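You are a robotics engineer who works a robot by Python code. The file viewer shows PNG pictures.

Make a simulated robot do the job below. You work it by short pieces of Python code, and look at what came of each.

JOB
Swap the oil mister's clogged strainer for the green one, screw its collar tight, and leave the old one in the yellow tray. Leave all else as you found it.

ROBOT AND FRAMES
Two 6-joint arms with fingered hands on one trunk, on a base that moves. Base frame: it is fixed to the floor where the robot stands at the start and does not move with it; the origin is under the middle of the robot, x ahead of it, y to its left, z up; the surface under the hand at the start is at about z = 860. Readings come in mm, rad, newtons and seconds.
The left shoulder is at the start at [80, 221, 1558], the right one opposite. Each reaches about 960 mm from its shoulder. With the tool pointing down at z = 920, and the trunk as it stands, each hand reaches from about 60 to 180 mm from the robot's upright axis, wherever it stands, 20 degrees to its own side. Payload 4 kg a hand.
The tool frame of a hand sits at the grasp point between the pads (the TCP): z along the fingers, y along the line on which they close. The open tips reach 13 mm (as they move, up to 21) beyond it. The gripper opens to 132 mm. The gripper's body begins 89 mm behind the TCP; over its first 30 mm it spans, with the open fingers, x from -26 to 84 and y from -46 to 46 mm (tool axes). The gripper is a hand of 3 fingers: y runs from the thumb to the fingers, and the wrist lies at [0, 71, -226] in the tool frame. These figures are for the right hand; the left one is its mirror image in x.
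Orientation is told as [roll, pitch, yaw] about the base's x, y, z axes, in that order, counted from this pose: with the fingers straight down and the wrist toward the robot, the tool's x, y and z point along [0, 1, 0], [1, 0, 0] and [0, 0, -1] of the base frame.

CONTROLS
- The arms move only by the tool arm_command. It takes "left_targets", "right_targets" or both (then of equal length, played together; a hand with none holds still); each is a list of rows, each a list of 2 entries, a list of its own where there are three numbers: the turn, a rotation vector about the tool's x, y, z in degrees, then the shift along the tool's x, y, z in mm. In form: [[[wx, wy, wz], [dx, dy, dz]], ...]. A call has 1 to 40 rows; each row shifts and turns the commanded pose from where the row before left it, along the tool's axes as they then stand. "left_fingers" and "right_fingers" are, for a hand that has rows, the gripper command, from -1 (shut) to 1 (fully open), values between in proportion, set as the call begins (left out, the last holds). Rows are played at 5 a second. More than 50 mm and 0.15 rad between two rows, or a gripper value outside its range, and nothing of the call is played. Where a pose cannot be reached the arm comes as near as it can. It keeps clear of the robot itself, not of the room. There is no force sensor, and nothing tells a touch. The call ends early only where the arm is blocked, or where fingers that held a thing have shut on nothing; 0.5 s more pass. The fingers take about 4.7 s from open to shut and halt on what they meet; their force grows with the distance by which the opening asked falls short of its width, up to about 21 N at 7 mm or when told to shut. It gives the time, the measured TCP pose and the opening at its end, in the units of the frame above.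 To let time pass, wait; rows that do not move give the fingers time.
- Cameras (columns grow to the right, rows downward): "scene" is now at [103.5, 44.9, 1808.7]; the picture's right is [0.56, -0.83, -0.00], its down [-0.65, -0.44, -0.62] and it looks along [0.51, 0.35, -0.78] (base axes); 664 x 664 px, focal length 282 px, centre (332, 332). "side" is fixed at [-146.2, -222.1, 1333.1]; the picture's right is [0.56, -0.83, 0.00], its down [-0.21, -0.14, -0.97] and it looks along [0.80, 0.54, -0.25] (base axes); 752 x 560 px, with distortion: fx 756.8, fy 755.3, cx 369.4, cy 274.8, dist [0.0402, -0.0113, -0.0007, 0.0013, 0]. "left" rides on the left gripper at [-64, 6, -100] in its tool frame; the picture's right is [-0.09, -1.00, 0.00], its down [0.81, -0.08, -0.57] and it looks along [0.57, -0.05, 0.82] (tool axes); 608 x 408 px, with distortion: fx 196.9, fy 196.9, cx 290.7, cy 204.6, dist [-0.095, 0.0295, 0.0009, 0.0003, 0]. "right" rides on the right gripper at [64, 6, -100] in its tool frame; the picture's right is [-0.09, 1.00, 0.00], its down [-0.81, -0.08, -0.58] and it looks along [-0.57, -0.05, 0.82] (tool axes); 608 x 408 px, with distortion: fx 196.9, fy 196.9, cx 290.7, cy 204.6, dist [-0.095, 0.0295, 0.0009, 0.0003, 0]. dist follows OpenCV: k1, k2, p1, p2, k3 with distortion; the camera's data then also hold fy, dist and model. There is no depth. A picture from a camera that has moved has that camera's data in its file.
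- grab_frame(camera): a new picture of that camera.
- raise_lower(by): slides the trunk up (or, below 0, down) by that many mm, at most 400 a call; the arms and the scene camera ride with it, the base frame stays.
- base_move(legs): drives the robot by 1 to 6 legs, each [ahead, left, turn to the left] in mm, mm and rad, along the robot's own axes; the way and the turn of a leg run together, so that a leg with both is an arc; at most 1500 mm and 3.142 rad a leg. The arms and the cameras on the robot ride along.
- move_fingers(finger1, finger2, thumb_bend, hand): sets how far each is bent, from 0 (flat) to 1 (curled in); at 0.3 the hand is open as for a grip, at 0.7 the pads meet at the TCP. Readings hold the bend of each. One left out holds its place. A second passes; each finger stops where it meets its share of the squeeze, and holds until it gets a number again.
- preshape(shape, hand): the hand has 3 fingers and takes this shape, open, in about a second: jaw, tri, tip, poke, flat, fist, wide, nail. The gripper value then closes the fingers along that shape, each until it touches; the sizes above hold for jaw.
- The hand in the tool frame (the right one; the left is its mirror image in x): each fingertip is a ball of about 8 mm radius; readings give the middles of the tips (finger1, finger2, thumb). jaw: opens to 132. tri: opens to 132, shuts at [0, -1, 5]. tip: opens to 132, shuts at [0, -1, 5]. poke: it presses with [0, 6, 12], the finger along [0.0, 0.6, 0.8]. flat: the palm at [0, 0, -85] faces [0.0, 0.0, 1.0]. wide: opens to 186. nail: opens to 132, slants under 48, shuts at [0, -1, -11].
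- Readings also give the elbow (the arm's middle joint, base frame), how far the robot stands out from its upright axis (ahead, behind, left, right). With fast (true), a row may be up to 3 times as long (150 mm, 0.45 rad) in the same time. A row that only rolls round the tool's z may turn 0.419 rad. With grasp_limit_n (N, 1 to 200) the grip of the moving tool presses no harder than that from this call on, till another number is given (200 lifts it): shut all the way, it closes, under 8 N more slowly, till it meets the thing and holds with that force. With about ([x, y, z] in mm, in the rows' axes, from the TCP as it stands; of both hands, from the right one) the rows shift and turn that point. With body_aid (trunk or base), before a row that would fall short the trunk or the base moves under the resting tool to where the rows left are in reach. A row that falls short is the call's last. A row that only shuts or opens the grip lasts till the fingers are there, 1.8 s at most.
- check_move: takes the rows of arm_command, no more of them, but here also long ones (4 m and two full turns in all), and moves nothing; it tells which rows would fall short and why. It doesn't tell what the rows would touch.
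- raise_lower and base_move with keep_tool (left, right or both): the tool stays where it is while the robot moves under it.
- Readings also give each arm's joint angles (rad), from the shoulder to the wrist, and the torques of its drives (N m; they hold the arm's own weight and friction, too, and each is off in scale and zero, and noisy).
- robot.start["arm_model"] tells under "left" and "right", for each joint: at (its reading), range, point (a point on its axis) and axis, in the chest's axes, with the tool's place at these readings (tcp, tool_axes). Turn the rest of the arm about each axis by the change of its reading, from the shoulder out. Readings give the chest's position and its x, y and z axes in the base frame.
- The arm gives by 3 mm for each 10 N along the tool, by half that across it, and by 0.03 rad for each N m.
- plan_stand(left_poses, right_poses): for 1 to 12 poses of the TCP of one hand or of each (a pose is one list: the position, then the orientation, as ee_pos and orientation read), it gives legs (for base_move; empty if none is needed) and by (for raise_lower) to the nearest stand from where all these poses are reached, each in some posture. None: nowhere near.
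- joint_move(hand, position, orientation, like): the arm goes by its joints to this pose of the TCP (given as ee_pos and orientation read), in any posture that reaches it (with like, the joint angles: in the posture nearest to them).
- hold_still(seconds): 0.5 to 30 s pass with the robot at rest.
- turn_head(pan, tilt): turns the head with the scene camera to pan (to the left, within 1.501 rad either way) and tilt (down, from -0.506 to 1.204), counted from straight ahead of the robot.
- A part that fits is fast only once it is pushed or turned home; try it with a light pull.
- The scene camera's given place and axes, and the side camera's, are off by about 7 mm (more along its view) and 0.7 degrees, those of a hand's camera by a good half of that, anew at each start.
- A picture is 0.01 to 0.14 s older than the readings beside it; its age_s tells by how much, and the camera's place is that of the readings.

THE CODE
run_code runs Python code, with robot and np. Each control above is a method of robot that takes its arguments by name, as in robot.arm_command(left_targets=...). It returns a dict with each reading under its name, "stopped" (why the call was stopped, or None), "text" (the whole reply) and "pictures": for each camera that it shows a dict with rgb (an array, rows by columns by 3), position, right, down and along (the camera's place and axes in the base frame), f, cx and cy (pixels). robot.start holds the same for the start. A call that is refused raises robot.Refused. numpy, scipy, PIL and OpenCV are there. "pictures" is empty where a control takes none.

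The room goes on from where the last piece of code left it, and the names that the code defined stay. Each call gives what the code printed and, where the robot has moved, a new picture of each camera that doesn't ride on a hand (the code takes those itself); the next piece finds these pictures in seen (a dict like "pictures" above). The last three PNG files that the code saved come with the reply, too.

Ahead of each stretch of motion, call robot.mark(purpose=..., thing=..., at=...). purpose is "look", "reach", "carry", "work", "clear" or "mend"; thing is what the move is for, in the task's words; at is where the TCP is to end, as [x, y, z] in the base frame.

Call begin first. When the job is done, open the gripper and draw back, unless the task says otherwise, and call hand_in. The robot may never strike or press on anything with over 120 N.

Request:
begin()

```text
The code runs in /workdir/runs/start0.
time_s: 0.0
left_ee_pos: [601.0, 221.3, 942.1]
left_orientation: [0.003, -0.002, 0.0]
left_width: 131.8
left_shape: jaw
left_bend: [0.3, 0.3, 0.3]
left_fingertips: [[-12.1, 73.3, 5.3], [12.3, 74.0, 5.7], [0.0, -74.8, 3.3]]
left_joint angles: [0.0, 0.674, 0.0, 0.658, 0.0, -2.023, 0.002]
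left_joint torques: [1.66, 21.52, -0.98, 6.91, -0.23, -0.51, -0.08]
left_elbow: [346.5, 222.8, 1290.3]
right_ee_pos: [600.6, -221.7, 942.9]
right_orientation: [0.0, 0.002, -0.001]
right_width: 131.7
right_shape: jaw
right_bend: [0.3, 0.3, 0.3]
right_fingertips: [[12.5, 74.2, 4.3], [-12.2, 73.9, 4.3], [0.3, -75.4, 3.6]]
right_joint angles: [0.0, 0.677, 0.0, 0.651, 0.0, -2.023, 0.0]
right_joint torques: [-1.92, 20.15, -0.42, 10.41, 0.19, -0.59, -0.05]
right_elbow: [344.2, -220.9, 1287.7]
trunk travel left (down, up): [-811.0, 29.0]
robot x, y, heading: [3.4, 1.5, -0.001]
stands out: [726.0, 290.0, 293.0, 292.0]
chest position: [5.6, 0.2, 1558.5]
chest axes: [[1.0, 0.0, -0.0036], [0.0, 1.0, 0.0], [0.0036, 0.0, 1.0]]
head pan, tilt: [0.59, 0.899]
at 0 s; pictures: scene, side
```

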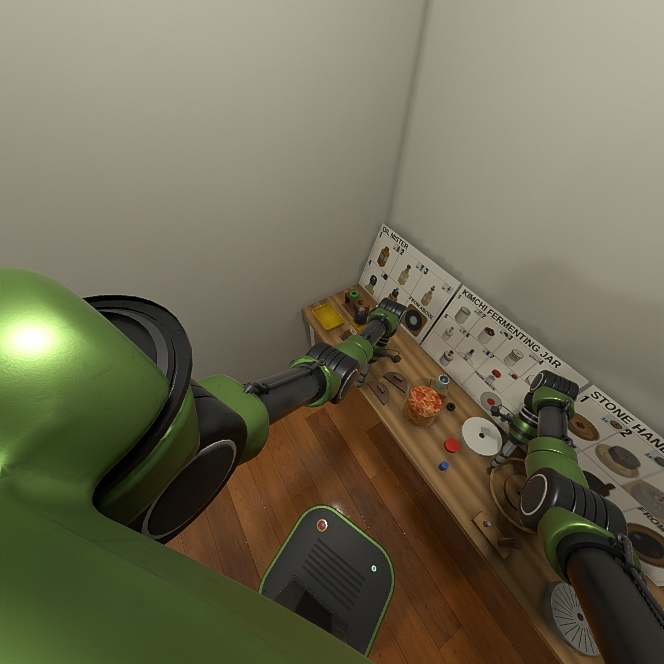

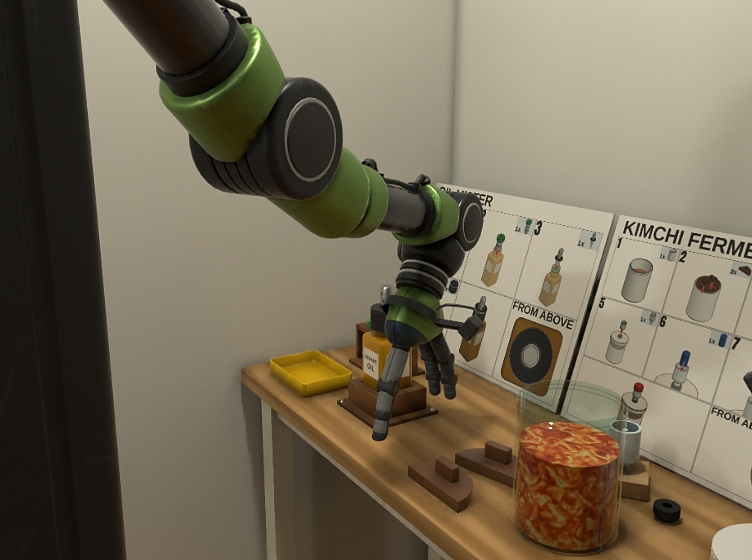

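```python
from PIL import Image
import cv2, json
def save(p,name,scale=1,crop=None):
    im=Image.fromarray(p['rgb'])
    if crop: im=im.crop(crop)
    if scale!=1: im=im.resize((int(im.width*scale),int(im.height*scale)),Image.LANCZOS)
    im.save(name)
print(robot.start.keys())
print(json.dumps(robot.start['arm_model'],default=str))
P={}
for c in ['scene','side','left','right']:
    r=robot.grab_frame(camera=c)
    P[c]=r['pictures'][c]
    print(c,{k:v for k,v in P[c].items() if k!='rgb'})
save(P['scene'],'a.png',5,(290,210,470,390))
save(P['side'],'b.png',3,(240,170,620,480))
save(P['left'],'c.png',2)
```

```text
dict_keys(['stopped', 'text', 'time_s', 'left_ee_pos', 'left_orientation', 'left_width', 'left_shape', 'left_bend', 'left_fingertips', 'left_joint angles', 'left_joint torques', 'left_elbow', 'right_ee_pos', 'right_orientation', 'right_width', 'right_shape', 'right_bend', 'right_fingertips', 'right_joint angles', 'right_joint torques', 'right_elbow', 'trunk travel left (down, up)', 'robot x, y, heading', 'stands out', 'chest position', 'chest axes', 'head pan, tilt', 'pictures', 'arm_model'])
{"left": {"at": [-0.00017, 0.673, 0.0, 0.65712, -0.00035, -2.02353, 0.0014], "range": [[-1.8675, 1.8675], [-1.15192, 2.16421], [0.0, 0.0], [0.03491, 2.56563], [-2.86234, 2.86234], [-2.00713, 2.00713], [-3.00197, 3.00197]], "point": [[74.0, 220.8, 104.0], [74.4, 220.8, 0.4], [144.9, 220.8, -87.3], [338.8, 220.7, -268.2], [436.3, 220.7, -330.8], [662.3, 220.7, -385.4], [617.8, 220.7, -439.4]], "axis": [[-0.0036, 0.0, 1.0], [-0.0002, -1.0, 0.0], [0.0, 0.0, 0.0], [-0.0002, -1.0, 0.0], [-0.972, 0.0002, 0.2348], [-0.0003, -1.0, -0.0003], [0.6363, -0.0005, 0.7715]], "slides": [false, false, false, false, false, false, false], "tcp": [593.6, 220.9, -611.6], "tool_axes": [[-0.0008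, 1.0, 0.0013], [1.0, 0.0008, 0.0085], [0.0085, 0.0013, -1.0]]}, "right": {"at": [0.0, 0.67649, 0.0, 0.65136, 0.0, -2.02353, 0.0], "range": [[-1.8675, 1.8675], [-1.15192, 2.16421], [0.0, 0.0], [0.03491, 2.56563], [-2.86234, 2.86234], [-2.00713, 2.00713], [-3.00197, 3.00197]], "point": [[74.0, -220.9, 104.0], [74.4, -220.9, 0.4], [145.2, -220.9, -87.1], [339.7, -220.9, -267.3], [437.0, -220.9, -330.1], [663.0, -220.9, -385.3], [618.3, -220.9, -439.2]], "axis": [[0.0036, 0.0, -1.0], [0.0, -1.0, 0.0], [0.0, 0.0, 0.0], [0.0, -1.0, 0.0], [0.9715, 0.0, -0.2371], [0.0, -1.0, 0.0], [-0.6382, 0.0, -0.7699]], "slides": [false, false, false, false, false, false, false], "tcp": [593.6, -220.9, -611.3], "tool_axes": [[0.0, 1.0, 0.0], [1.0, 0.0, 0.0059], [0.0059, 0.0, -1.0]]}}
scene {'position': array([ 103.5,   44.9, 1808.7]), 'right': array([ 0.5556, -0.8314, -0.002 ]), 'down': array([-0.6532, -0.4351, -0.6197]), 'along': array([ 0.5144,  0.3456, -0.7849]), 'f': 282.3, 'cx': 332.0, 'cy': 332.0, 'age_s': 0.039}
side {'position': array([-146.2, -222.1, 1333.1]), 'right': array([ 0.5587, -0.8293,  0.    ]), 'down': array([-0.2069, -0.1394, -0.9684]), 'along': array([ 0.8031,  0.5411, -0.2494]), 'f': 756.8, 'cx': 369.4, 'cy': 274.8, 'fy': 755.3, 'dist': array([ 0.0402, -0.0113, -0.0007,  0.0013,  0.    ]), 'model': 'radial', 'age_s': 0.029}
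left {'position': array([ 605.9,  157.7, 1041.4]), 'right': array([-0.9954, -0.0955, -0.0012]), 'down': array([-0.0787,  0.8125,  0.5777]), 'along': array([-0.0542,  0.5751, -0.8162]), 'f': 196.9, 'cx': 290.7, 'cy': 204.6, 'fy': 196.9, 'dist': array([-0.095 ,  0.0295,  0.0009,  0.0003,  0.    ]), 'model': 'radial', 'age_s': 0.016}
right {'position': array([ 607., -157., 1043.]), 'right': array([ 0.9956, -0.0943, -0.0025]), 'down': array([-0.0757, -0.8145,  0.5752]), 'along': array([-0.0562, -0.5724, -0.8181]), 'f': 196.9, 'cx': 290.7, 'cy': 204.6, 'fy': 196.9, 'dist': array([-0.095 ,  0.0295,  0.0009,  0.0003,  0.    ]), 'model': 'radial', 'age_s': 0.019}
at 0 s; pictures: a.png, b.png, c.png
```

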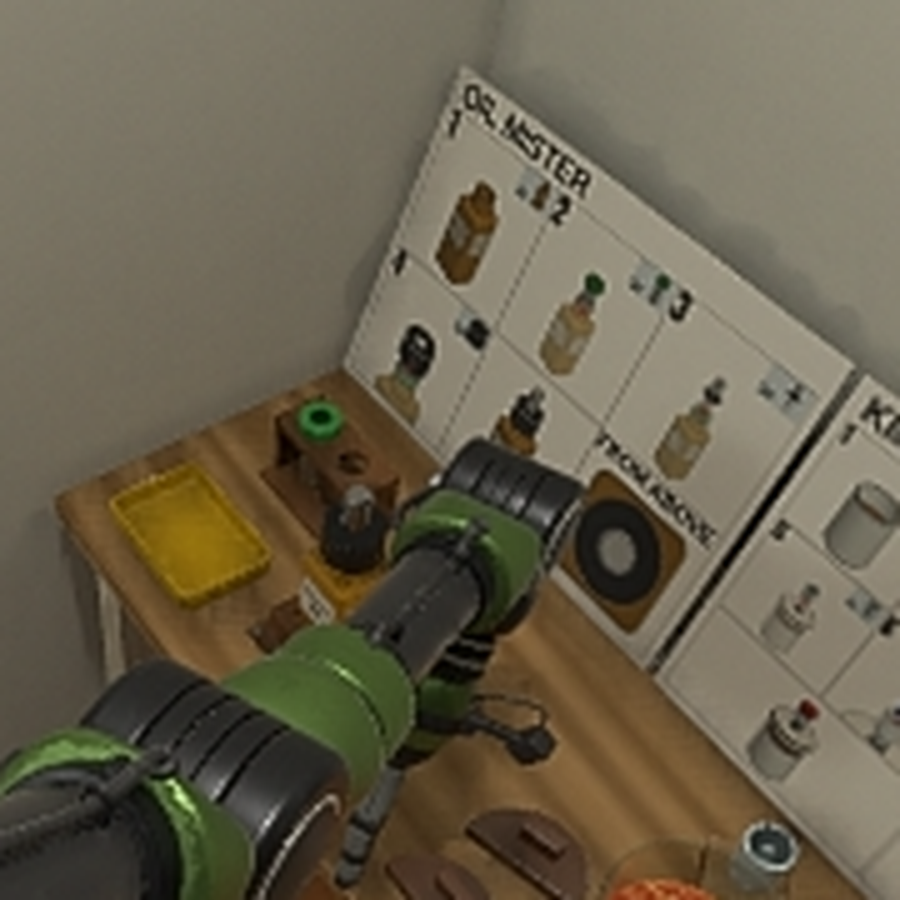

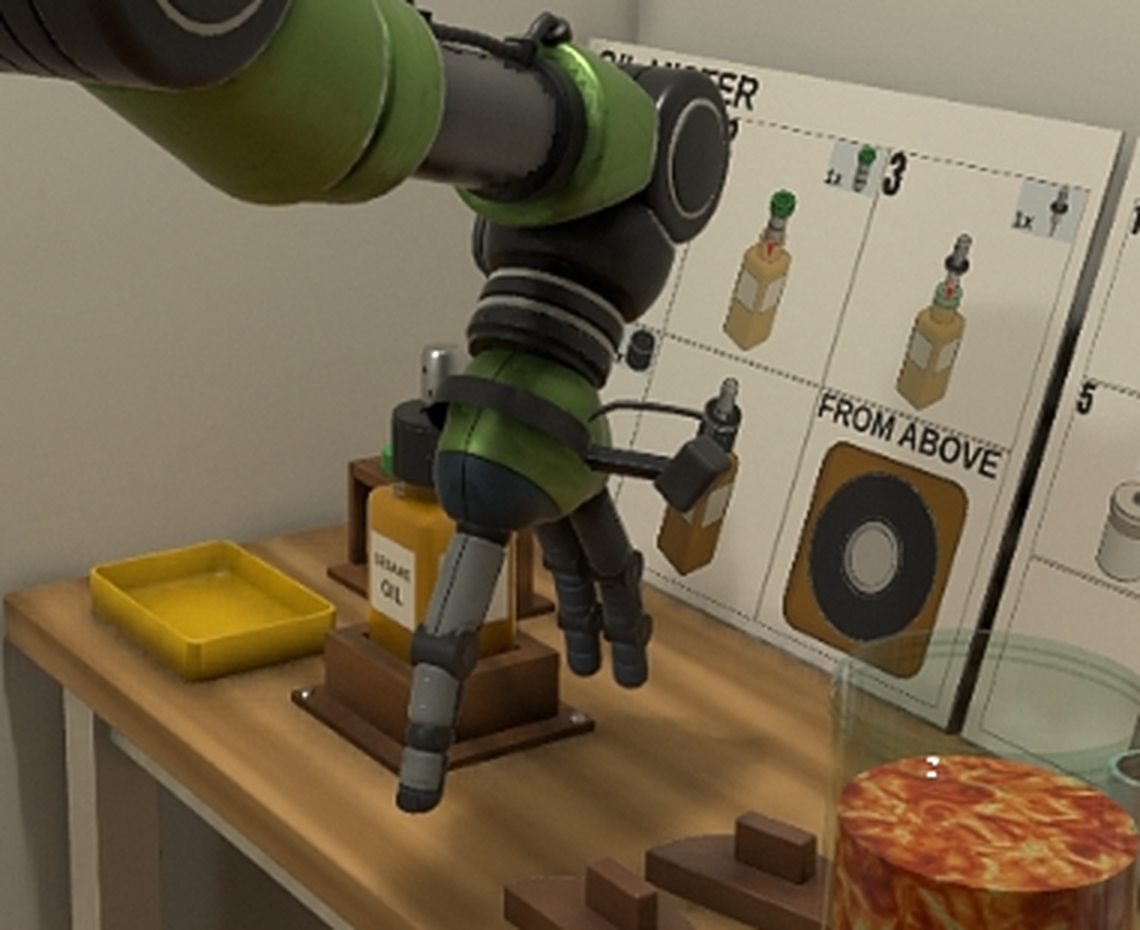

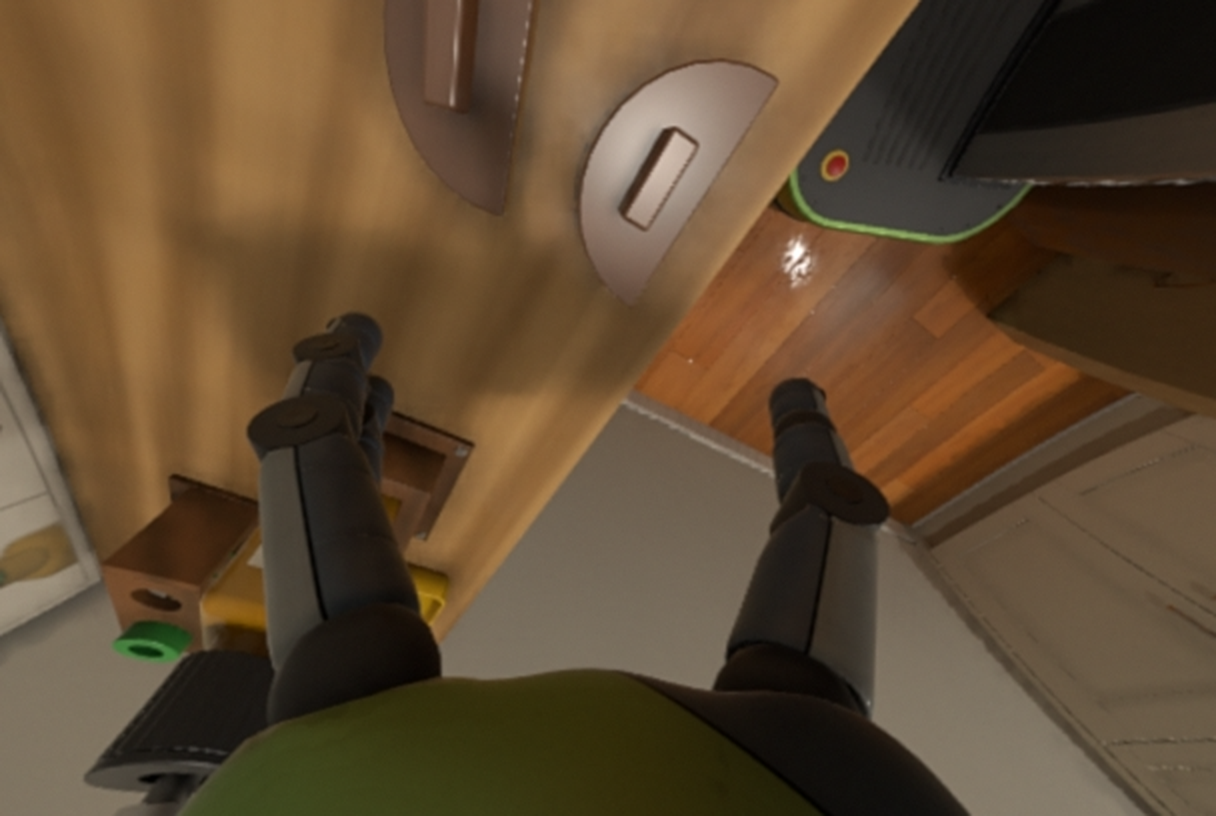

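```python
from scipy.spatial.transform import Rotation as Rot
def Kof(p):
    return np.array([[p['f'],0,p['cx']],[0,p.get('fy',p['f']),p['cy']],[0,0,1.]]), np.array(p.get('dist',np.zeros(5)),float)
def Rof(p): return np.array([p['right'],p['down'],p['along']],float)
def ray(p,uv):
    K,d=Kof(p)
    x=cv2.undistortPointsIter(np.array([[uv]],float),K,d,None,None,(3,100,1e-9))[0,0]
    v=Rof(p).T@np.array([x[0],x[1],1]); return np.array(p['position'],float),v/np.linalg.norm(v)
def onz(p,uv,z):
    o,v=ray(p,uv); return o+v*(z-o[2])/v[2]
def proj(p,X):
    K,d=Kof(p); X=np.atleast_2d(np.array(X,float))
    Xc=(X-np.array(p['position']))@Rof(p).T
    return cv2.projectPoints(Xc,np.zeros(3),np.zeros(3),K,d)[0][:,0]
def tri(*obs):
    A=np.zeros((3,3));b=np.zeros(3);rs=[]
    for p,uv in obs:
        o,v=ray(p,uv);M=np.eye(3)-np.outer(v,v);A+=M;b+=M@o;rs.append((o,M))
    X=np.linalg.solve(A,b)
    return X.round(1),[round(float(np.linalg.norm(M@(X-o))),1) for o,M in rs]
np.set_printoptions(suppress=True,precision=3,linewidth=150)
S,D,L=P['scene'],P['side'],P['left']
a=lambda x,y:(290+x/5-.5,210+y/5-.5)
b=lambda x,y:(240+x/3-.5,170+y/3-.5)
c=lambda x,y:(x/2-.5,y/2-.5)
print('pump top',tri((S,a(358,495)),(D,b(440,348))))
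print('green',tri((S,a(320,418)),(L,c(148,648))))
print('hole',tri((S,a(352,462)),(L,c(156,600))))
print('table corner',tri((S,a(56,497)),(D,b(5,597))))
print('tray',tri((S,a(112,505)),(D,b(92,570))),tri((S,a(195,465)),(D,b(228,542))),tri((S,a(270,555)),(D,b(335,607))),tri((S,a(186,600)),(D,b(190,645))))
print('holder plate', tri((D,b(595,722)),(L,c(395,412))), onz(D,b(595,725),860),onz(D,b(292,700),860),onz(L,c(473,443),864),onz(L,c(425,540),864))
save(P['side'],'a.png',8,(330,270,450,430))
save(P['right'],'b.png',2)
save(P['left'],'c.png',5,(0,200,250,408))
```

```text
pump top (array([ 758. ,  355.9, 1040.7]), [1.3, 1.3])
green (array([904.1, 478.5, 928.7]), [11.1, 11.1])
hole (array([885. , 433. , 915.9]), [10.6, 10.6])
table corner (array([774.8, 673.2, 835. ]), [0.4, 0.4])
tray (array([773.5, 603.7, 867.1]), [0.4, 0.4]) (array([857.9, 570.7, 865.2]), [0.1, 0.1]) (array([800.6, 452.1, 869.2]), [0.2, 0.2]) (array([718.5, 486.2, 867.6]), [0.7, 0.7])
holder plate (array([668.8, 232.7, 918.4]), [15.7, 15.7]) [764.549 270.139 860.   ] [705.183 410.908 860.   ] [656.285 312.582 864.   ] [699.349 411.595 864.   ]
at 0 s; pictures: a.png, b.png, c.png
```

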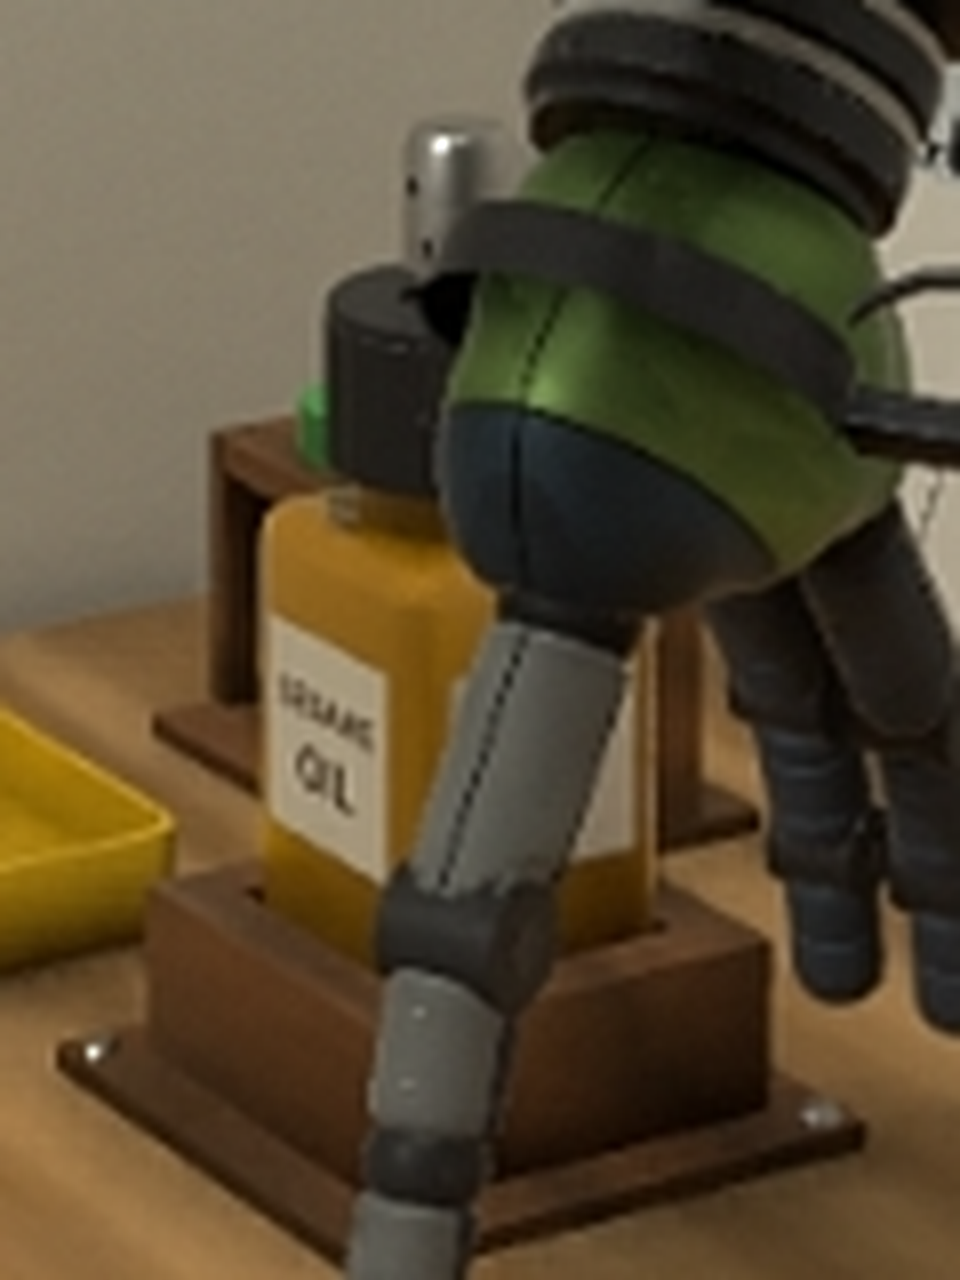

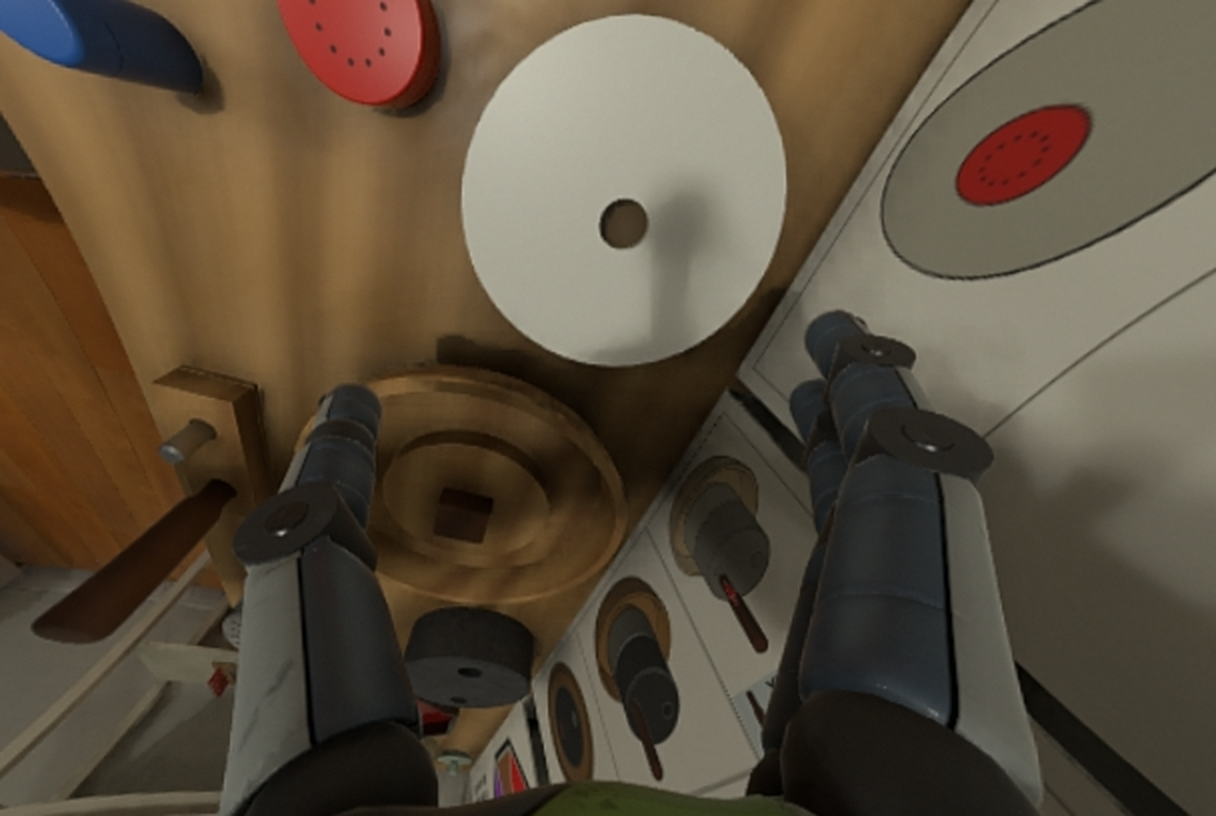

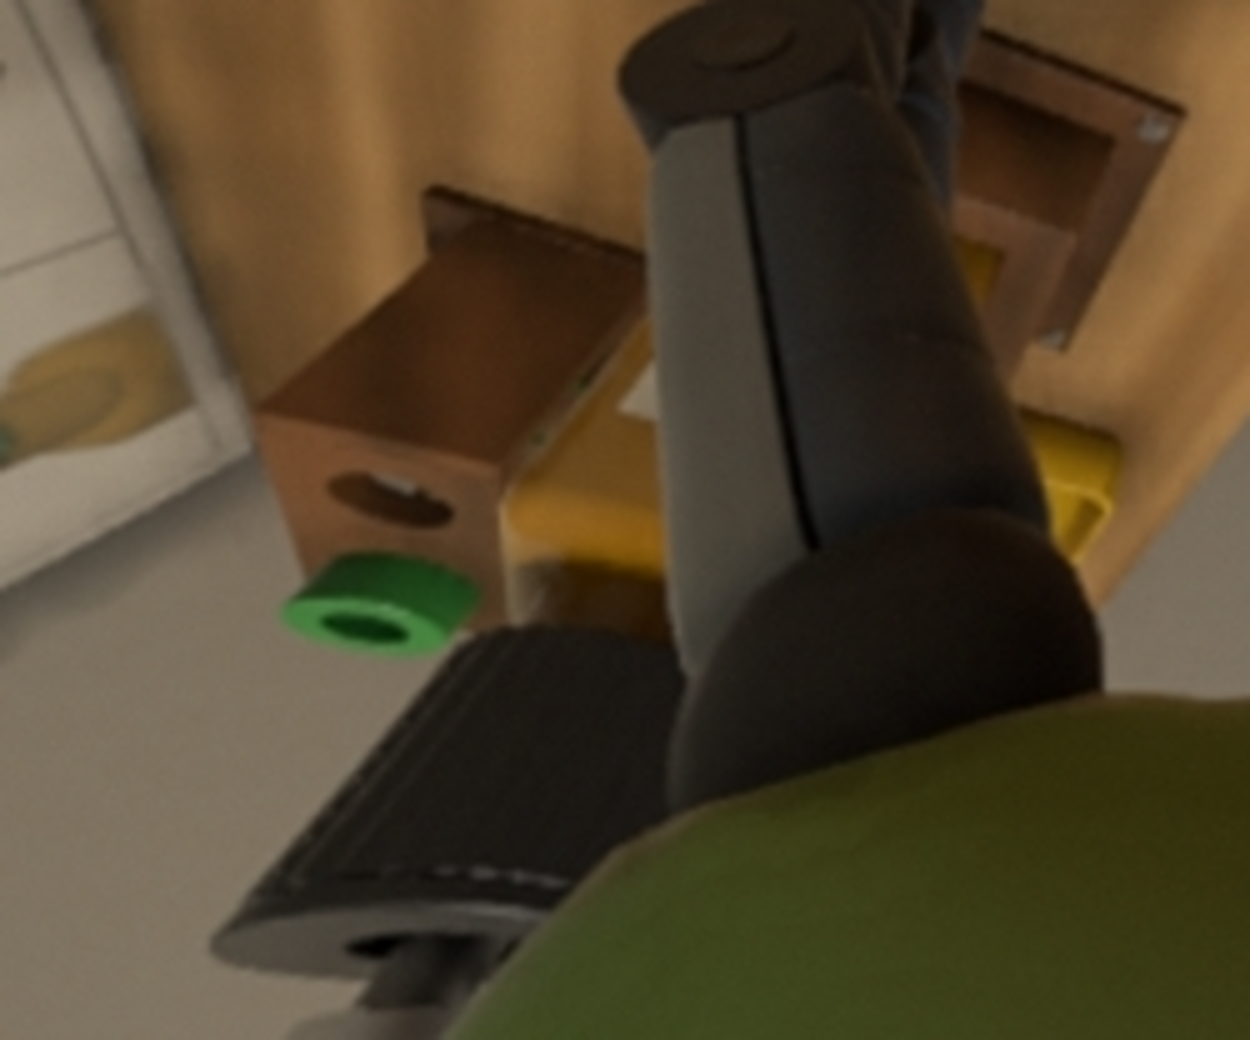

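```python
print('table edge L',[onz(L,c(*u),860).round() for u in [(918,2),(775,200),(635,385),(450,632)]])
print('table edge S',[onz(S,u,860).round() for u in [(301,309),(400,440),(470,535),(560,655)]])
print('table back S',[onz(S,u,860).round() for u in [(358,284),(420,345),(490,416)]])
print('wall floor',[onz(L,c(*u),0).round() for u in [(635,392),(770,462),(905,525),(1130,393),(990,318),(1100,380)]])
print('base',[onz(L,c(*u),250).round() for u in [(790,180),(810,220),(950,242),(1030,186)]])
print('base S',[onz(S,u,250).round() for u in [(310,506),(340,512),(392,560),(395,590),(260,580)]])
print('wall floor S',[onz(S,u,0).round() for u in [(270,420),(330,408)]])
AM=robot.start['arm_model']
def fk_chest(q,side='left'):
    m=AM[side];R=np.eye(3);t=np.zeros(3);pts=[]
    for i in range(7):
        p=np.array(m['point'][i]);ax=np.array(m['axis'][i])
        pts.append(R@p+t)
        if np.linalg.norm(ax)<.5: continue
        Ri=Rot.from_rotvec(ax/np.linalg.norm(ax)*(q[i]-m['at'][i])).as_matrix()
        t=t+R@(p-Ri@p);R=R@Ri
    return R@np.array(m['tcp'])+t,R@np.array(m['tool_axes']).T,np.array(pts)
R0=np.array([[0,1,0],[1,0,0],[0,0,-1.]]).T
def Rori(o): return Rot.from_euler('xyz',o).as_matrix()@R0
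def oriR(R): return Rot.from_matrix(R@R0.T).as_euler('xyz')
print(fk_chest(robot.start['left_joint angles']))
print(robot.plan_stand(left_poses=[[745,350,1000,0,0,0.5],[745,350,1000,0,0,2.5],[870,460,950,0,0,1.5],[870,460,1100,0,0,1.5],[790,530,950,0,0,1.5],[745,350,1180,0,0,1.5]]))
```

```text
table edge L [array([497., 106., 860.]), array([523., 169., 860.]), array([567., 266., 860.]), array([700., 569., 860.])]
table edge S [array([758., 655., 860.]), array([473.,  25., 860.]), array([ 347., -243.,  860.]), array([ 240., -478.,  860.])]
table back S [array([1048.,  524.,  860.]), array([870., 122., 860.]), array([ 720., -199.,  860.])]
wall floor [array([379., 806.,   0.]), array([-168., 1056.,    0.]), array([-933., 1369.,    0.]), array([-1277.,   642.,     0.]), array([-632.,  441.,    0.]), array([-1143.,   604.,     0.])]
base [array([229., 171., 250.]), array([165., 232., 250.]), array([-138.,  234.,  250.]), array([-222.,  128.,  250.])]
base S [array([195., 235., 250.]), array([254., 104., 250.]), array([ 231., -176.,  250.]), array([ 151., -229.,  250.]), array([-132.,  251.,  250.])]
wall floor S [array([453., 771.,   0.]), array([739., 490.,   0.])]
(array([ 594.633,  220.96 , -610.892]), array([[-0.002,  1.   ,  0.011],
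       [ 1.   ,  0.002,  0.001],
       [ 0.001,  0.011, -1.   ]]), array([[  74.   ,  220.8  ,  104.   ],
       [  74.4  ,  220.8  ,    0.4  ],
       [ 144.988,  220.812,  -87.229],
       [ 339.068,  220.745, -267.935],
       [ 436.686,  220.761, -330.352],
       [ 662.788,  220.8  , -384.527],
       [ 618.419,  220.77 , -438.634]]))
{'stopped': None, 'text': 'legs: [[375.0, 450.0, 0.0]]\nby: 0.0', 'legs': [[375.0, 450.0, 0.0]], 'by': 0.0, 'pictures': {}}
at 0 s; pictures: scene, side
```

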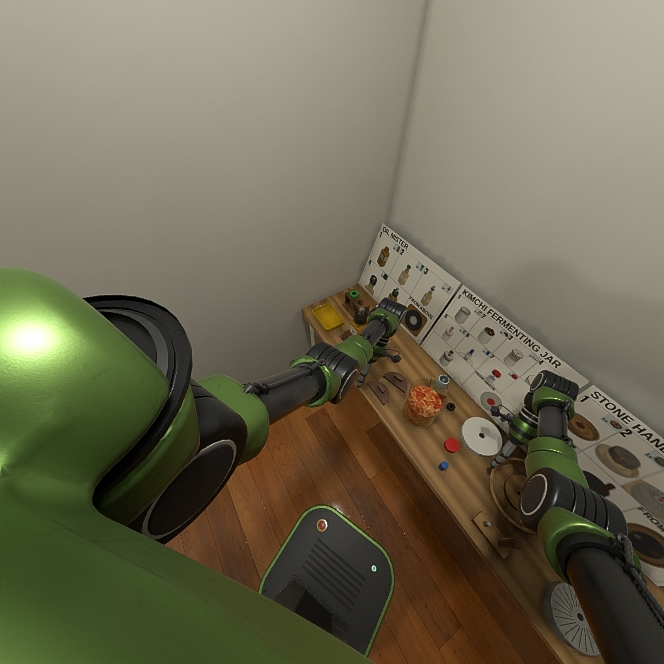

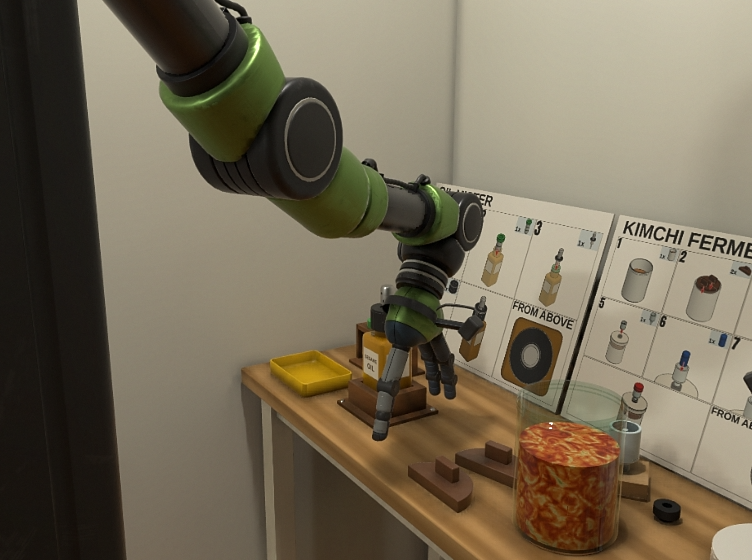

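```python
from scipy.optimize import least_squares
TH=-0.413
nv=np.array([np.cos(TH),np.sin(TH),0]);tv=np.array([-np.sin(TH),np.cos(TH),0])
def NT(n,t,z=0): return n*nv+t*tv+np.array([0,0,z])
def toNT(X): X=np.array(X,float);return np.array([X@nv,X@tv,X[2]])
def Rz(a): return Rot.from_euler('z',a).as_matrix()
idx=[0,1,3,4,5,6]
def ik(X,R,base,side='left',q0=None):
    # base: x,y,heading,chest z ; unconstrained
    Rb=Rz(base[2]);pc=np.array([base[0]+2,base[1],base[3]])
    Xc=Rb.T@(np.array(X)-pc);Rc=Rb.T@R
    def f(v):
        q=np.zeros(7);q[idx]=v
        p,Rr,_=fk_chest(q,side)
        return np.r_[p-Xc,200*Rot.from_matrix(Rr@Rc.T).as_rotvec()]
    if q0 is None:
        y=oriR(Rc)[2]; s=1 if side=='left' else -1
        q0=np.array([0,0.4,0,1.2,0,-1.5,s*y])
    s=least_squares(f,np.array(q0)[idx]);q=np.zeros(7);q[idx]=s.x
    rg=np.array(AM[side]['range']);mar=np.minimum(q-rg[:,0],rg[:,1]-q)[idx].min()
    return q,np.linalg.norm(s.fun),mar
print([toNT(x).round() for x in [(758,356,1040),(904,478,928),(774.8,673.2,835),(773,603,867),(800,452,869)]])
M=np.array([745,350,990.])
for bn in [-20,-50,-70,-85]:
    B=NT(bn,380);base=[B[0],B[1],TH,1585]
    print('bn',bn,B)
    for y in [-170,-160,-150,-120,-90,-60,-45,-30,-15,0,15,30,45,60,90,120,150,160,170]:
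        q,e,m=ik(M,Rori([0,0,TH+np.radians(y)]),base)
        print('  ',y,q.round(2),round(e,1),round(m,2))
```

```text
[array([ 551.,  630., 1040.]), array([636., 801., 928.]), array([439., 928., 835.]), array([466., 863., 867.]), array([551., 735., 869.])]
bn -20 [134.198 356.077   0.   ]
   -170 [ 0.01  0.09  0.    1.59 -0.12 -0.99 -2.95] 0.0 0.05
   -160 [-0.01  0.1   0.    1.58 -0.27 -1.03 -2.72] 0.0 0.29
   -150 [-0.04  0.11  0.    1.56 -0.4  -1.09 -2.5 ] 0.0 0.5
   -120 [-0.1   0.19  0.    1.46 -0.64 -1.37 -1.96] 0.0 0.64
   -90 [-0.11  0.29  0.    1.32 -0.7  -1.68 -1.52] 0.0 0.33
   -60 [-0.08  0.4   0.    1.17 -0.6  -1.94 -1.08] 0.0 0.06
   -45 [-0.06  0.44  0.    1.1  -0.5  -2.05 -0.84] 0.0 -0.04
   -30 [-0.03  0.48  0.    1.04 -0.37 -2.13 -0.59] 0.0 -0.12
   -15 [-0.    0.5   0.    1.   -0.2  -2.18 -0.32] 0.0 -0.17
   0 [ 0.03  0.51  0.    0.98 -0.03 -2.2  -0.04] 0.0 -0.19
   15 [ 0.07  0.51  0.    0.99  0.15 -2.19  0.24] 0.0 -0.18
   30 [ 0.1   0.49  0.    1.03  0.32 -2.14  0.51] 0.0 -0.14
   45 [ 0.13  0.45  0.    1.08  0.47 -2.07  0.77] 0.0 -0.07
   60 [ 0.15  0.41  0.    1.15  0.58 -1.98  1.01] 0.0 0.03
   90 [ 0.18  0.31  0.    1.3   0.69 -1.72  1.46] 0.0 0.29
   120 [ 0.17  0.2   0.    1.45  0.66 -1.41  1.89] 0.0 0.59
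   150 [ 0.13  0.12  0.    1.55  0.44 -1.13  2.41] 0.0 0.59
   160 [ 0.1   0.1   0.    1.57  0.33 -1.06  2.62] 0.0 0.38
   170 [ 0.07  0.09  0.    1.59  0.19 -1.01  2.85] 0.0 0.15
bn -50 [106.72  368.118   0.   ]
   -170 [ 0.01  0.17  0.    1.49 -0.13 -0.97 -2.95] 0.0 0.06
   -160 [-0.01  0.18  0.    1.48 -0.27 -1.01 -2.71] 0.0 0.29
   -150 [-0.04  0.19  0.    1.46 -0.4  -1.07 -2.49] 0.0 0.51
   -120 [-0.09  0.27  0.    1.35 -0.64 -1.34 -1.95] 0.0 0.67
   -90 [-0.1   0.38  0.    1.19 -0.7  -1.64 -1.5 ] 0.0 0.37
   -60 [-0.08  0.5   0.    1.01 -0.59 -1.89 -1.05] 0.0 0.12
   -45 [-0.06  0.55  0.    0.92 -0.49 -1.99 -0.81] 0.0 0.02
   -30 [-0.03  0.6   0.    0.84 -0.35 -2.05 -0.56] 0.0 -0.05
   -15 [-0.    0.63  0.    0.79 -0.19 -2.09 -0.3 ] 0.0 -0.09
   0 [ 0.03  0.64  0.    0.77 -0.02 -2.11 -0.04] 0.0 -0.1
   15 [ 0.06  0.63  0.    0.78  0.15 -2.1   0.23] 0.0 -0.09
   30 [ 0.09  0.61  0.    0.83  0.31 -2.07  0.49] 0.0 -0.06
   45 [ 0.12  0.56  0.    0.9   0.45 -2.01  0.74] 0.0 0.0
   60 [ 0.14  0.51  0.    0.98  0.57 -1.92  0.99] 0.0 0.09
   90 [ 0.17  0.4   0.    1.17  0.69 -1.68  1.44] 0.0 0.33
   120 [ 0.16  0.29  0.    1.33  0.66 -1.38  1.88] 0.0 0.63
   150 [ 0.12  0.2   0.    1.45  0.45 -1.1   2.41] 0.0 0.59
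   160 [ 0.09  0.18  0.    1.47  0.33 -1.03  2.62] 0.0 0.38
   170 [ 0.07  0.17  0.    1.48  0.19 -0.98  2.85] 0.0 0.15
bn -70 [ 88.402 376.145   0.   ]
   -170 [ 0.01  0.23  0.    1.41 -0.13 -0.95 -2.94] 0.0 0.06
   -160 [-0.01  0.23  0.    1.4  -0.28 -0.99 -2.71] 0.0 0.3
   -150 [-0.04  0.25  0.    1.38 -0.4  -1.05 -2.48] 0.0 0.52
   -120 [-0.09  0.33  0.    1.26 -0.64 -1.32 -1.93] 0.0 0.69
   -90 [-0.1   0.45  0.    1.09 -0.69 -1.61 -1.48] 0.0 0.4
   -60 [-0.08  0.58  0.    0.88 -0.58 -1.85 -1.02] 0.0 0.16
   -45 [-0.05  0.64  0.    0.77 -0.48 -1.93 -0.78] 0.0 0.08
   -30 [-0.03  0.69  0.    0.67 -0.34 -1.98 -0.53] 0.0 0.03
   -15 [-0.    0.74  0.    0.59 -0.18 -2.   -0.28] 0.0 0.0
   0 [ 0.03  0.75  0.    0.56 -0.02 -2.01 -0.03] 0.0 -0.0
   15 [ 0.06  0.74  0.    0.58  0.14 -2.01  0.22] 0.0 -0.0
   30 [ 0.09  0.71  0.    0.65  0.3  -1.99  0.47] 0.0 0.02
   45 [ 0.12  0.65  0.    0.74  0.44 -1.94  0.72] 0.0 0.06
   60 [ 0.14  0.59  0.    0.85  0.56 -1.87  0.96] 0.0 0.14
   90 [ 0.16  0.46  0.    1.06  0.69 -1.64  1.42] 0.0 0.36
   120 [ 0.16  0.35  0.    1.24  0.66 -1.36  1.87] 0.0 0.65
   150 [ 0.11  0.26  0.    1.37  0.45 -1.08  2.4 ] 0.0 0.6
   160 [ 0.09  0.24  0.    1.39  0.33 -1.01  2.62] 0.0 0.38
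   170 [ 0.07  0.23  0.    1.41  0.19 -0.97  2.85] 0.0 0.15
bn -85 [ 74.663 382.165   0.   ]
   -170 [ 0.01  0.27  0.    1.35 -0.13 -0.94 -2.94] 0.0 0.06
   -160 [-0.01  0.28  0.    1.34 -0.28 -0.98 -2.7 ] 0.0 0.3
   -150 [-0.04  0.29  0.    1.32 -0.41 -1.04 -2.48] 0.0 0.52
   -120 [-0.08  0.38  0.    1.19 -0.65 -1.3  -1.92] 0.0 0.71
   -90 [-0.1   0.5   0.    1.   -0.69 -1.58 -1.46] 0.0 0.42
   -60 [-0.07  0.64  0.    0.76 -0.58 -1.8  -0.99] 0.0 0.2
   -45 [-0.05  0.72  0.    0.62 -0.47 -1.87 -0.75] 0.0 0.14
   -30 [-0.03  0.8   0.    0.47 -0.33 -1.89 -0.5 ] 0.0 0.12
   -15 [-0.    0.92  0.    0.23 -0.17 -1.83 -0.25] 0.0 0.18
   0 [ 0.03  0.93  0.    0.21 -0.02 -1.84 -0.03] 1.5 0.17
   15 [ 0.06  0.93  0.    0.21  0.13 -1.83  0.19] 0.6 0.18
   30 [ 0.09  0.82  0.    0.43  0.29 -1.89  0.44] 0.0 0.12
   45 [ 0.11  0.74  0.    0.58  0.43 -1.88  0.69] 0.0 0.13
   60 [ 0.13  0.66  0.    0.72  0.55 -1.82  0.93] 0.0 0.18
   90 [ 0.16  0.52  0.    0.98  0.69 -1.62  1.4 ] 0.0 0.39
   120 [ 0.15  0.39  0.    1.17  0.66 -1.33  1.86] 0.0 0.67
   150 [ 0.11  0.3   0.    1.31  0.45 -1.06  2.4 ] 0.0 0.6
   160 [ 0.09  0.28  0.    1.33  0.33 -1.    2.61] 0.0 0.39
   170 [ 0.06  0.27  0.    1.35  0.19 -0.95  2.85] 0.0 0.15
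at 0 s; pictures: none, as the robot has not moved
```

```python
Rr=P['right']
save(S,'a.png',5,(390,360,570,560))
print('blue base',toNT(onz(Rr,c(185,65),860)),'blue top',[toNT(x) if i==0 else x for i,x in enumerate(tri((Rr,c(35,15)),(S,(443,466))))])
print('red',toNT(tri((Rr,c(352,22)),(S,(451,444)))[0]))
print('jar top',toNT(tri((D,(568,400)),(S,(425,401)))[0]), 'jar base',toNT(onz(D,(566,545),860)))
print('board top',toNT(tri((D,(615,213)),(S,(460,283)))[0]),toNT(tri((D,(437,183)),(S,(382,223)))[0]),'board bottom',toNT(tri((D,(557,413)),(S,(419,344)))[0]))
CMD={'left':[np.array(robot.start['left_ee_pos'],float),Rori(robot.start['left_orientation'])]}
def rows_for(poses,hand='left',start=None):
    X,R=start if start else CMD[hand];rows=[]
    for X2,R2 in poses:
        rows.append([np.degrees(Rot.from_matrix(R.T@R2).as_rotvec()).tolist(),(R.T@(np.array(X2)-X)).tolist()])
        X,R=np.array(X2,float),R2
    return rows
X0=CMD['left'][0]
N=18
poses=[(X0+np.array([0,0,165*(k/N)**2.2]),Rori([0,0,np.radians(-135)*k/N])) for k in range(1,N+1)]
for X,R in poses: 
    q,e,m=ik(X,R,[3.4,1.5,0,1558.5]);print(X.round(),q.round(2),round(e,1),round(m,2))
print(robot.check_move(left_targets=rows_for(poses))['text'])
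```

```text
blue base [471.051  79.296 860.   ] blue top [array([468.275,  79.97 , 895.1  ]), [0.7, 0.7]]
red [541.727 111.174 885.2  ]
jar top [ 507.486  236.903 1016.   ] jar base [504.183 220.402 860.   ]
board top [ 844.57   469.009 1145.2  ] [ 867.515  923.426 1137.   ] board bottom [753.405 471.75  850.1  ]
[601. 221. 942.] [-0.02  0.71  0.    0.58 -0.08 -1.98 -0.12] 0.0 0.02
[601. 221. 943.] [-0.03  0.69  0.    0.61 -0.16 -1.98 -0.24] 0.0 0.02
[601. 221. 945.] [-0.05  0.67  0.    0.65 -0.24 -1.98 -0.37] 0.0 0.02
[601. 221. 948.] [-0.06  0.65  0.    0.71 -0.32 -1.98 -0.49] 0.0 0.03
[601. 221. 952.] [-0.08  0.62  0.    0.77 -0.39 -1.97 -0.62] 0.0 0.03
[601. 221. 957.] [-0.09  0.59  0.    0.84 -0.46 -1.96 -0.76] 0.0 0.05
[601. 221. 963.] [-0.1   0.55  0.    0.91 -0.53 -1.94 -0.89] 0.0 0.07
[601. 221. 970.] [-0.11  0.52  0.    0.99 -0.58 -1.91 -1.02] 0.0 0.09
[601. 221. 978.] [-0.12  0.49  0.    1.06 -0.63 -1.88 -1.15] 0.0 0.13
[601. 221. 987.] [-0.13  0.46  0.    1.14 -0.66 -1.84 -1.29] 0.0 0.16
[601. 221. 998.] [-0.13  0.43  0.    1.22 -0.69 -1.8  -1.42] 0.0 0.21
[ 601.  221. 1010.] [-0.14  0.4   0.    1.3  -0.7  -1.76 -1.55] 0.0 0.25
[ 601.  221. 1023.] [-0.14  0.37  0.    1.37 -0.71 -1.71 -1.68] 0.0 0.29
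[ 601.  221. 1037.] [-0.14  0.35  0.    1.45 -0.7  -1.67 -1.82] 0.0 0.34
[ 601.  221. 1053.] [-0.13  0.33  0.    1.52 -0.67 -1.63 -1.95] 0.0 0.38
[ 601.  221. 1069.] [-0.13  0.32  0.    1.59 -0.63 -1.6  -2.09] 0.0 0.41
[ 601.  221. 1088.] [-0.12  0.31  0.    1.66 -0.59 -1.57 -2.23] 0.0 0.44
[ 601.  221. 1107.] [-0.11  0.31  0.    1.72 -0.52 -1.55 -2.37] 0.0 0.45
every row is in reach
left fingertips at the last pose, as now bent (base frame): [[538.0, 177.0, 1104.0], [555.0, 160.0, 1104.0], [651.0, 274.0, 1105.0]]
at 0 s; pictures: scene, side, a.png
```

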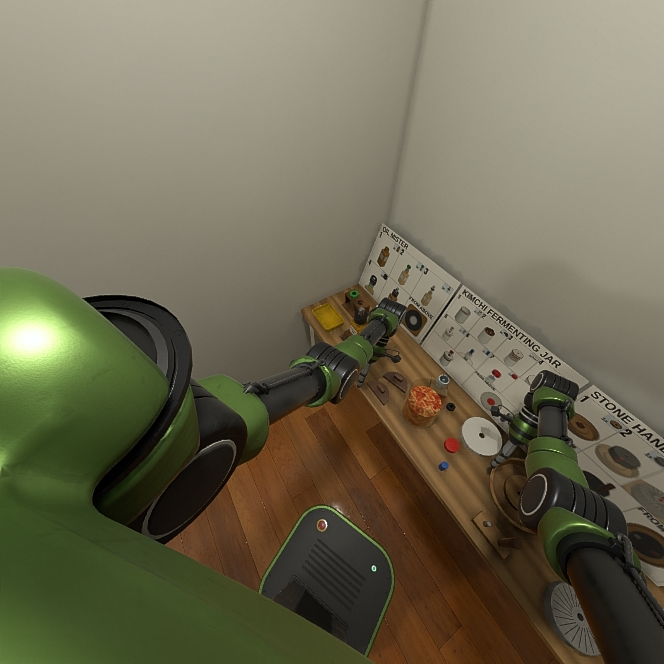

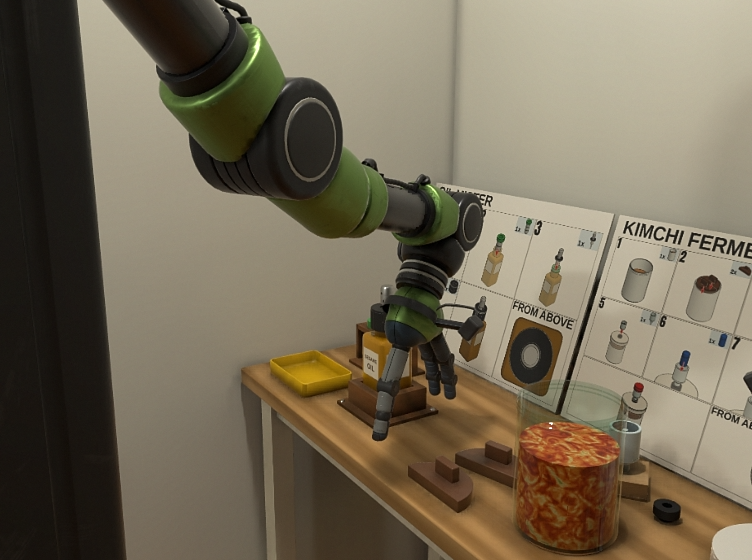

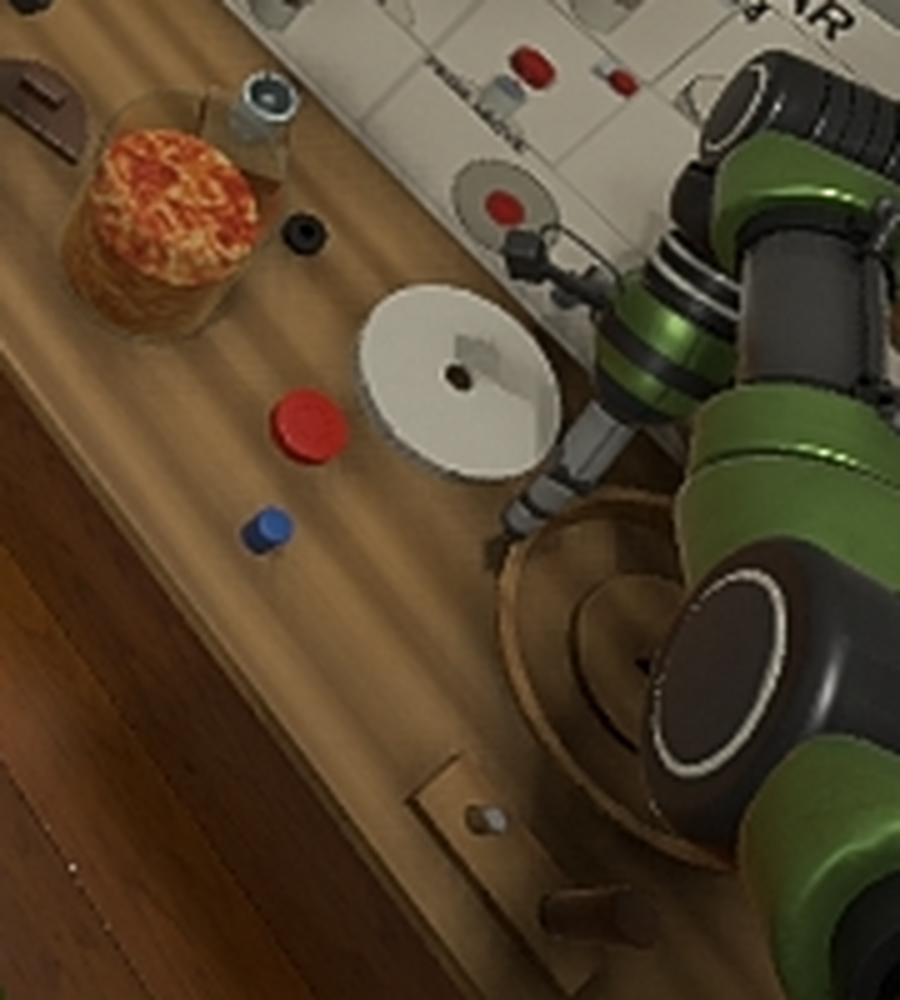

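```python
def gv(w): return float(np.clip(w/66-1,-1,1))
LAST={}
def show(r,extra=()):
    LAST.update(r)
    print('t',r['time_s'],'stopped',r['stopped'])
    for k in ['left_ee_pos','left_orientation','left_width','left_bend','left_fingertips','left_joint angles','left_joint torques','chest position',*extra]: print(' ',k,r.get(k))
def play(poses,fingers=None,**kw):
    rows=rows_for(poses)
    args=dict(left_targets=rows,**kw)
    if fingers is not None: args['left_fingers']=fingers
    r=robot.arm_command(**args)
    CMD['left']=[np.array(poses[-1][0],float),poses[-1][1]]
    show(r);print('  cmd',CMD['left'][0].round(1),oriR(CMD['left'][1]).round(3))
    return r
def snap(cam): return robot.grab_frame(camera=cam)['pictures'][cam]
N=18
poses=[(X0+np.array([-16*(k/N)**1.5,144*(k/N)**1.5,168*(k/N)**2]),Rori([0,0,np.radians(-143)*k/N])) for k in range(1,N+1)]
t=robot.check_move(left_targets=rows_for(poses))['text'];print(t)
if t.startswith('every row'):
    robot.mark(purpose='reach',thing="oil mister's collar",at=[745,350,995])
    r=play(poses,gv(85))
    print(r['pictures'].keys())
    L1,S1,D1=snap('left'),snap('scene'),snap('side')
    save(L1,'a.png',2);save(D1,'b.png',4,(260,170,620,450));save(S1,'c.png',5,(290,210,470,390))
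```

```text
every row is in reach
left fingertips at the last pose, as now bent (base frame): [[516.0, 330.0, 1106.0], [530.0, 311.0, 1106.0], [642.0, 410.0, 1107.0]]
t 4.2 stopped None
  left_ee_pos [582.9, 367.5, 1112.3]
  left_orientation [0.001, 0.002, -2.498]
  left_width 85.3
  left_bend [0.44, 0.44, 0.44]
  left_fingertips [[-12.0, 49.9, 5.6], [12.2, 50.4, 4.6], [-0.4, -51.6, 4.2]]
  left_joint angles [0.23, 0.269, 0.0, 1.805, -0.265, -1.419, -2.775]
  left_joint torques [1.75, 15.45, -1.17, 8.17, -0.43, 0.4, -0.04]
  chest position [4.3, 0.2, 1558.7]
  cmd [ 585.   365.3 1110.1] [ 0.     0.    -2.496]
dict_keys([])
at 4 s; pictures: scene, side, a.png, b.png, c.png
```

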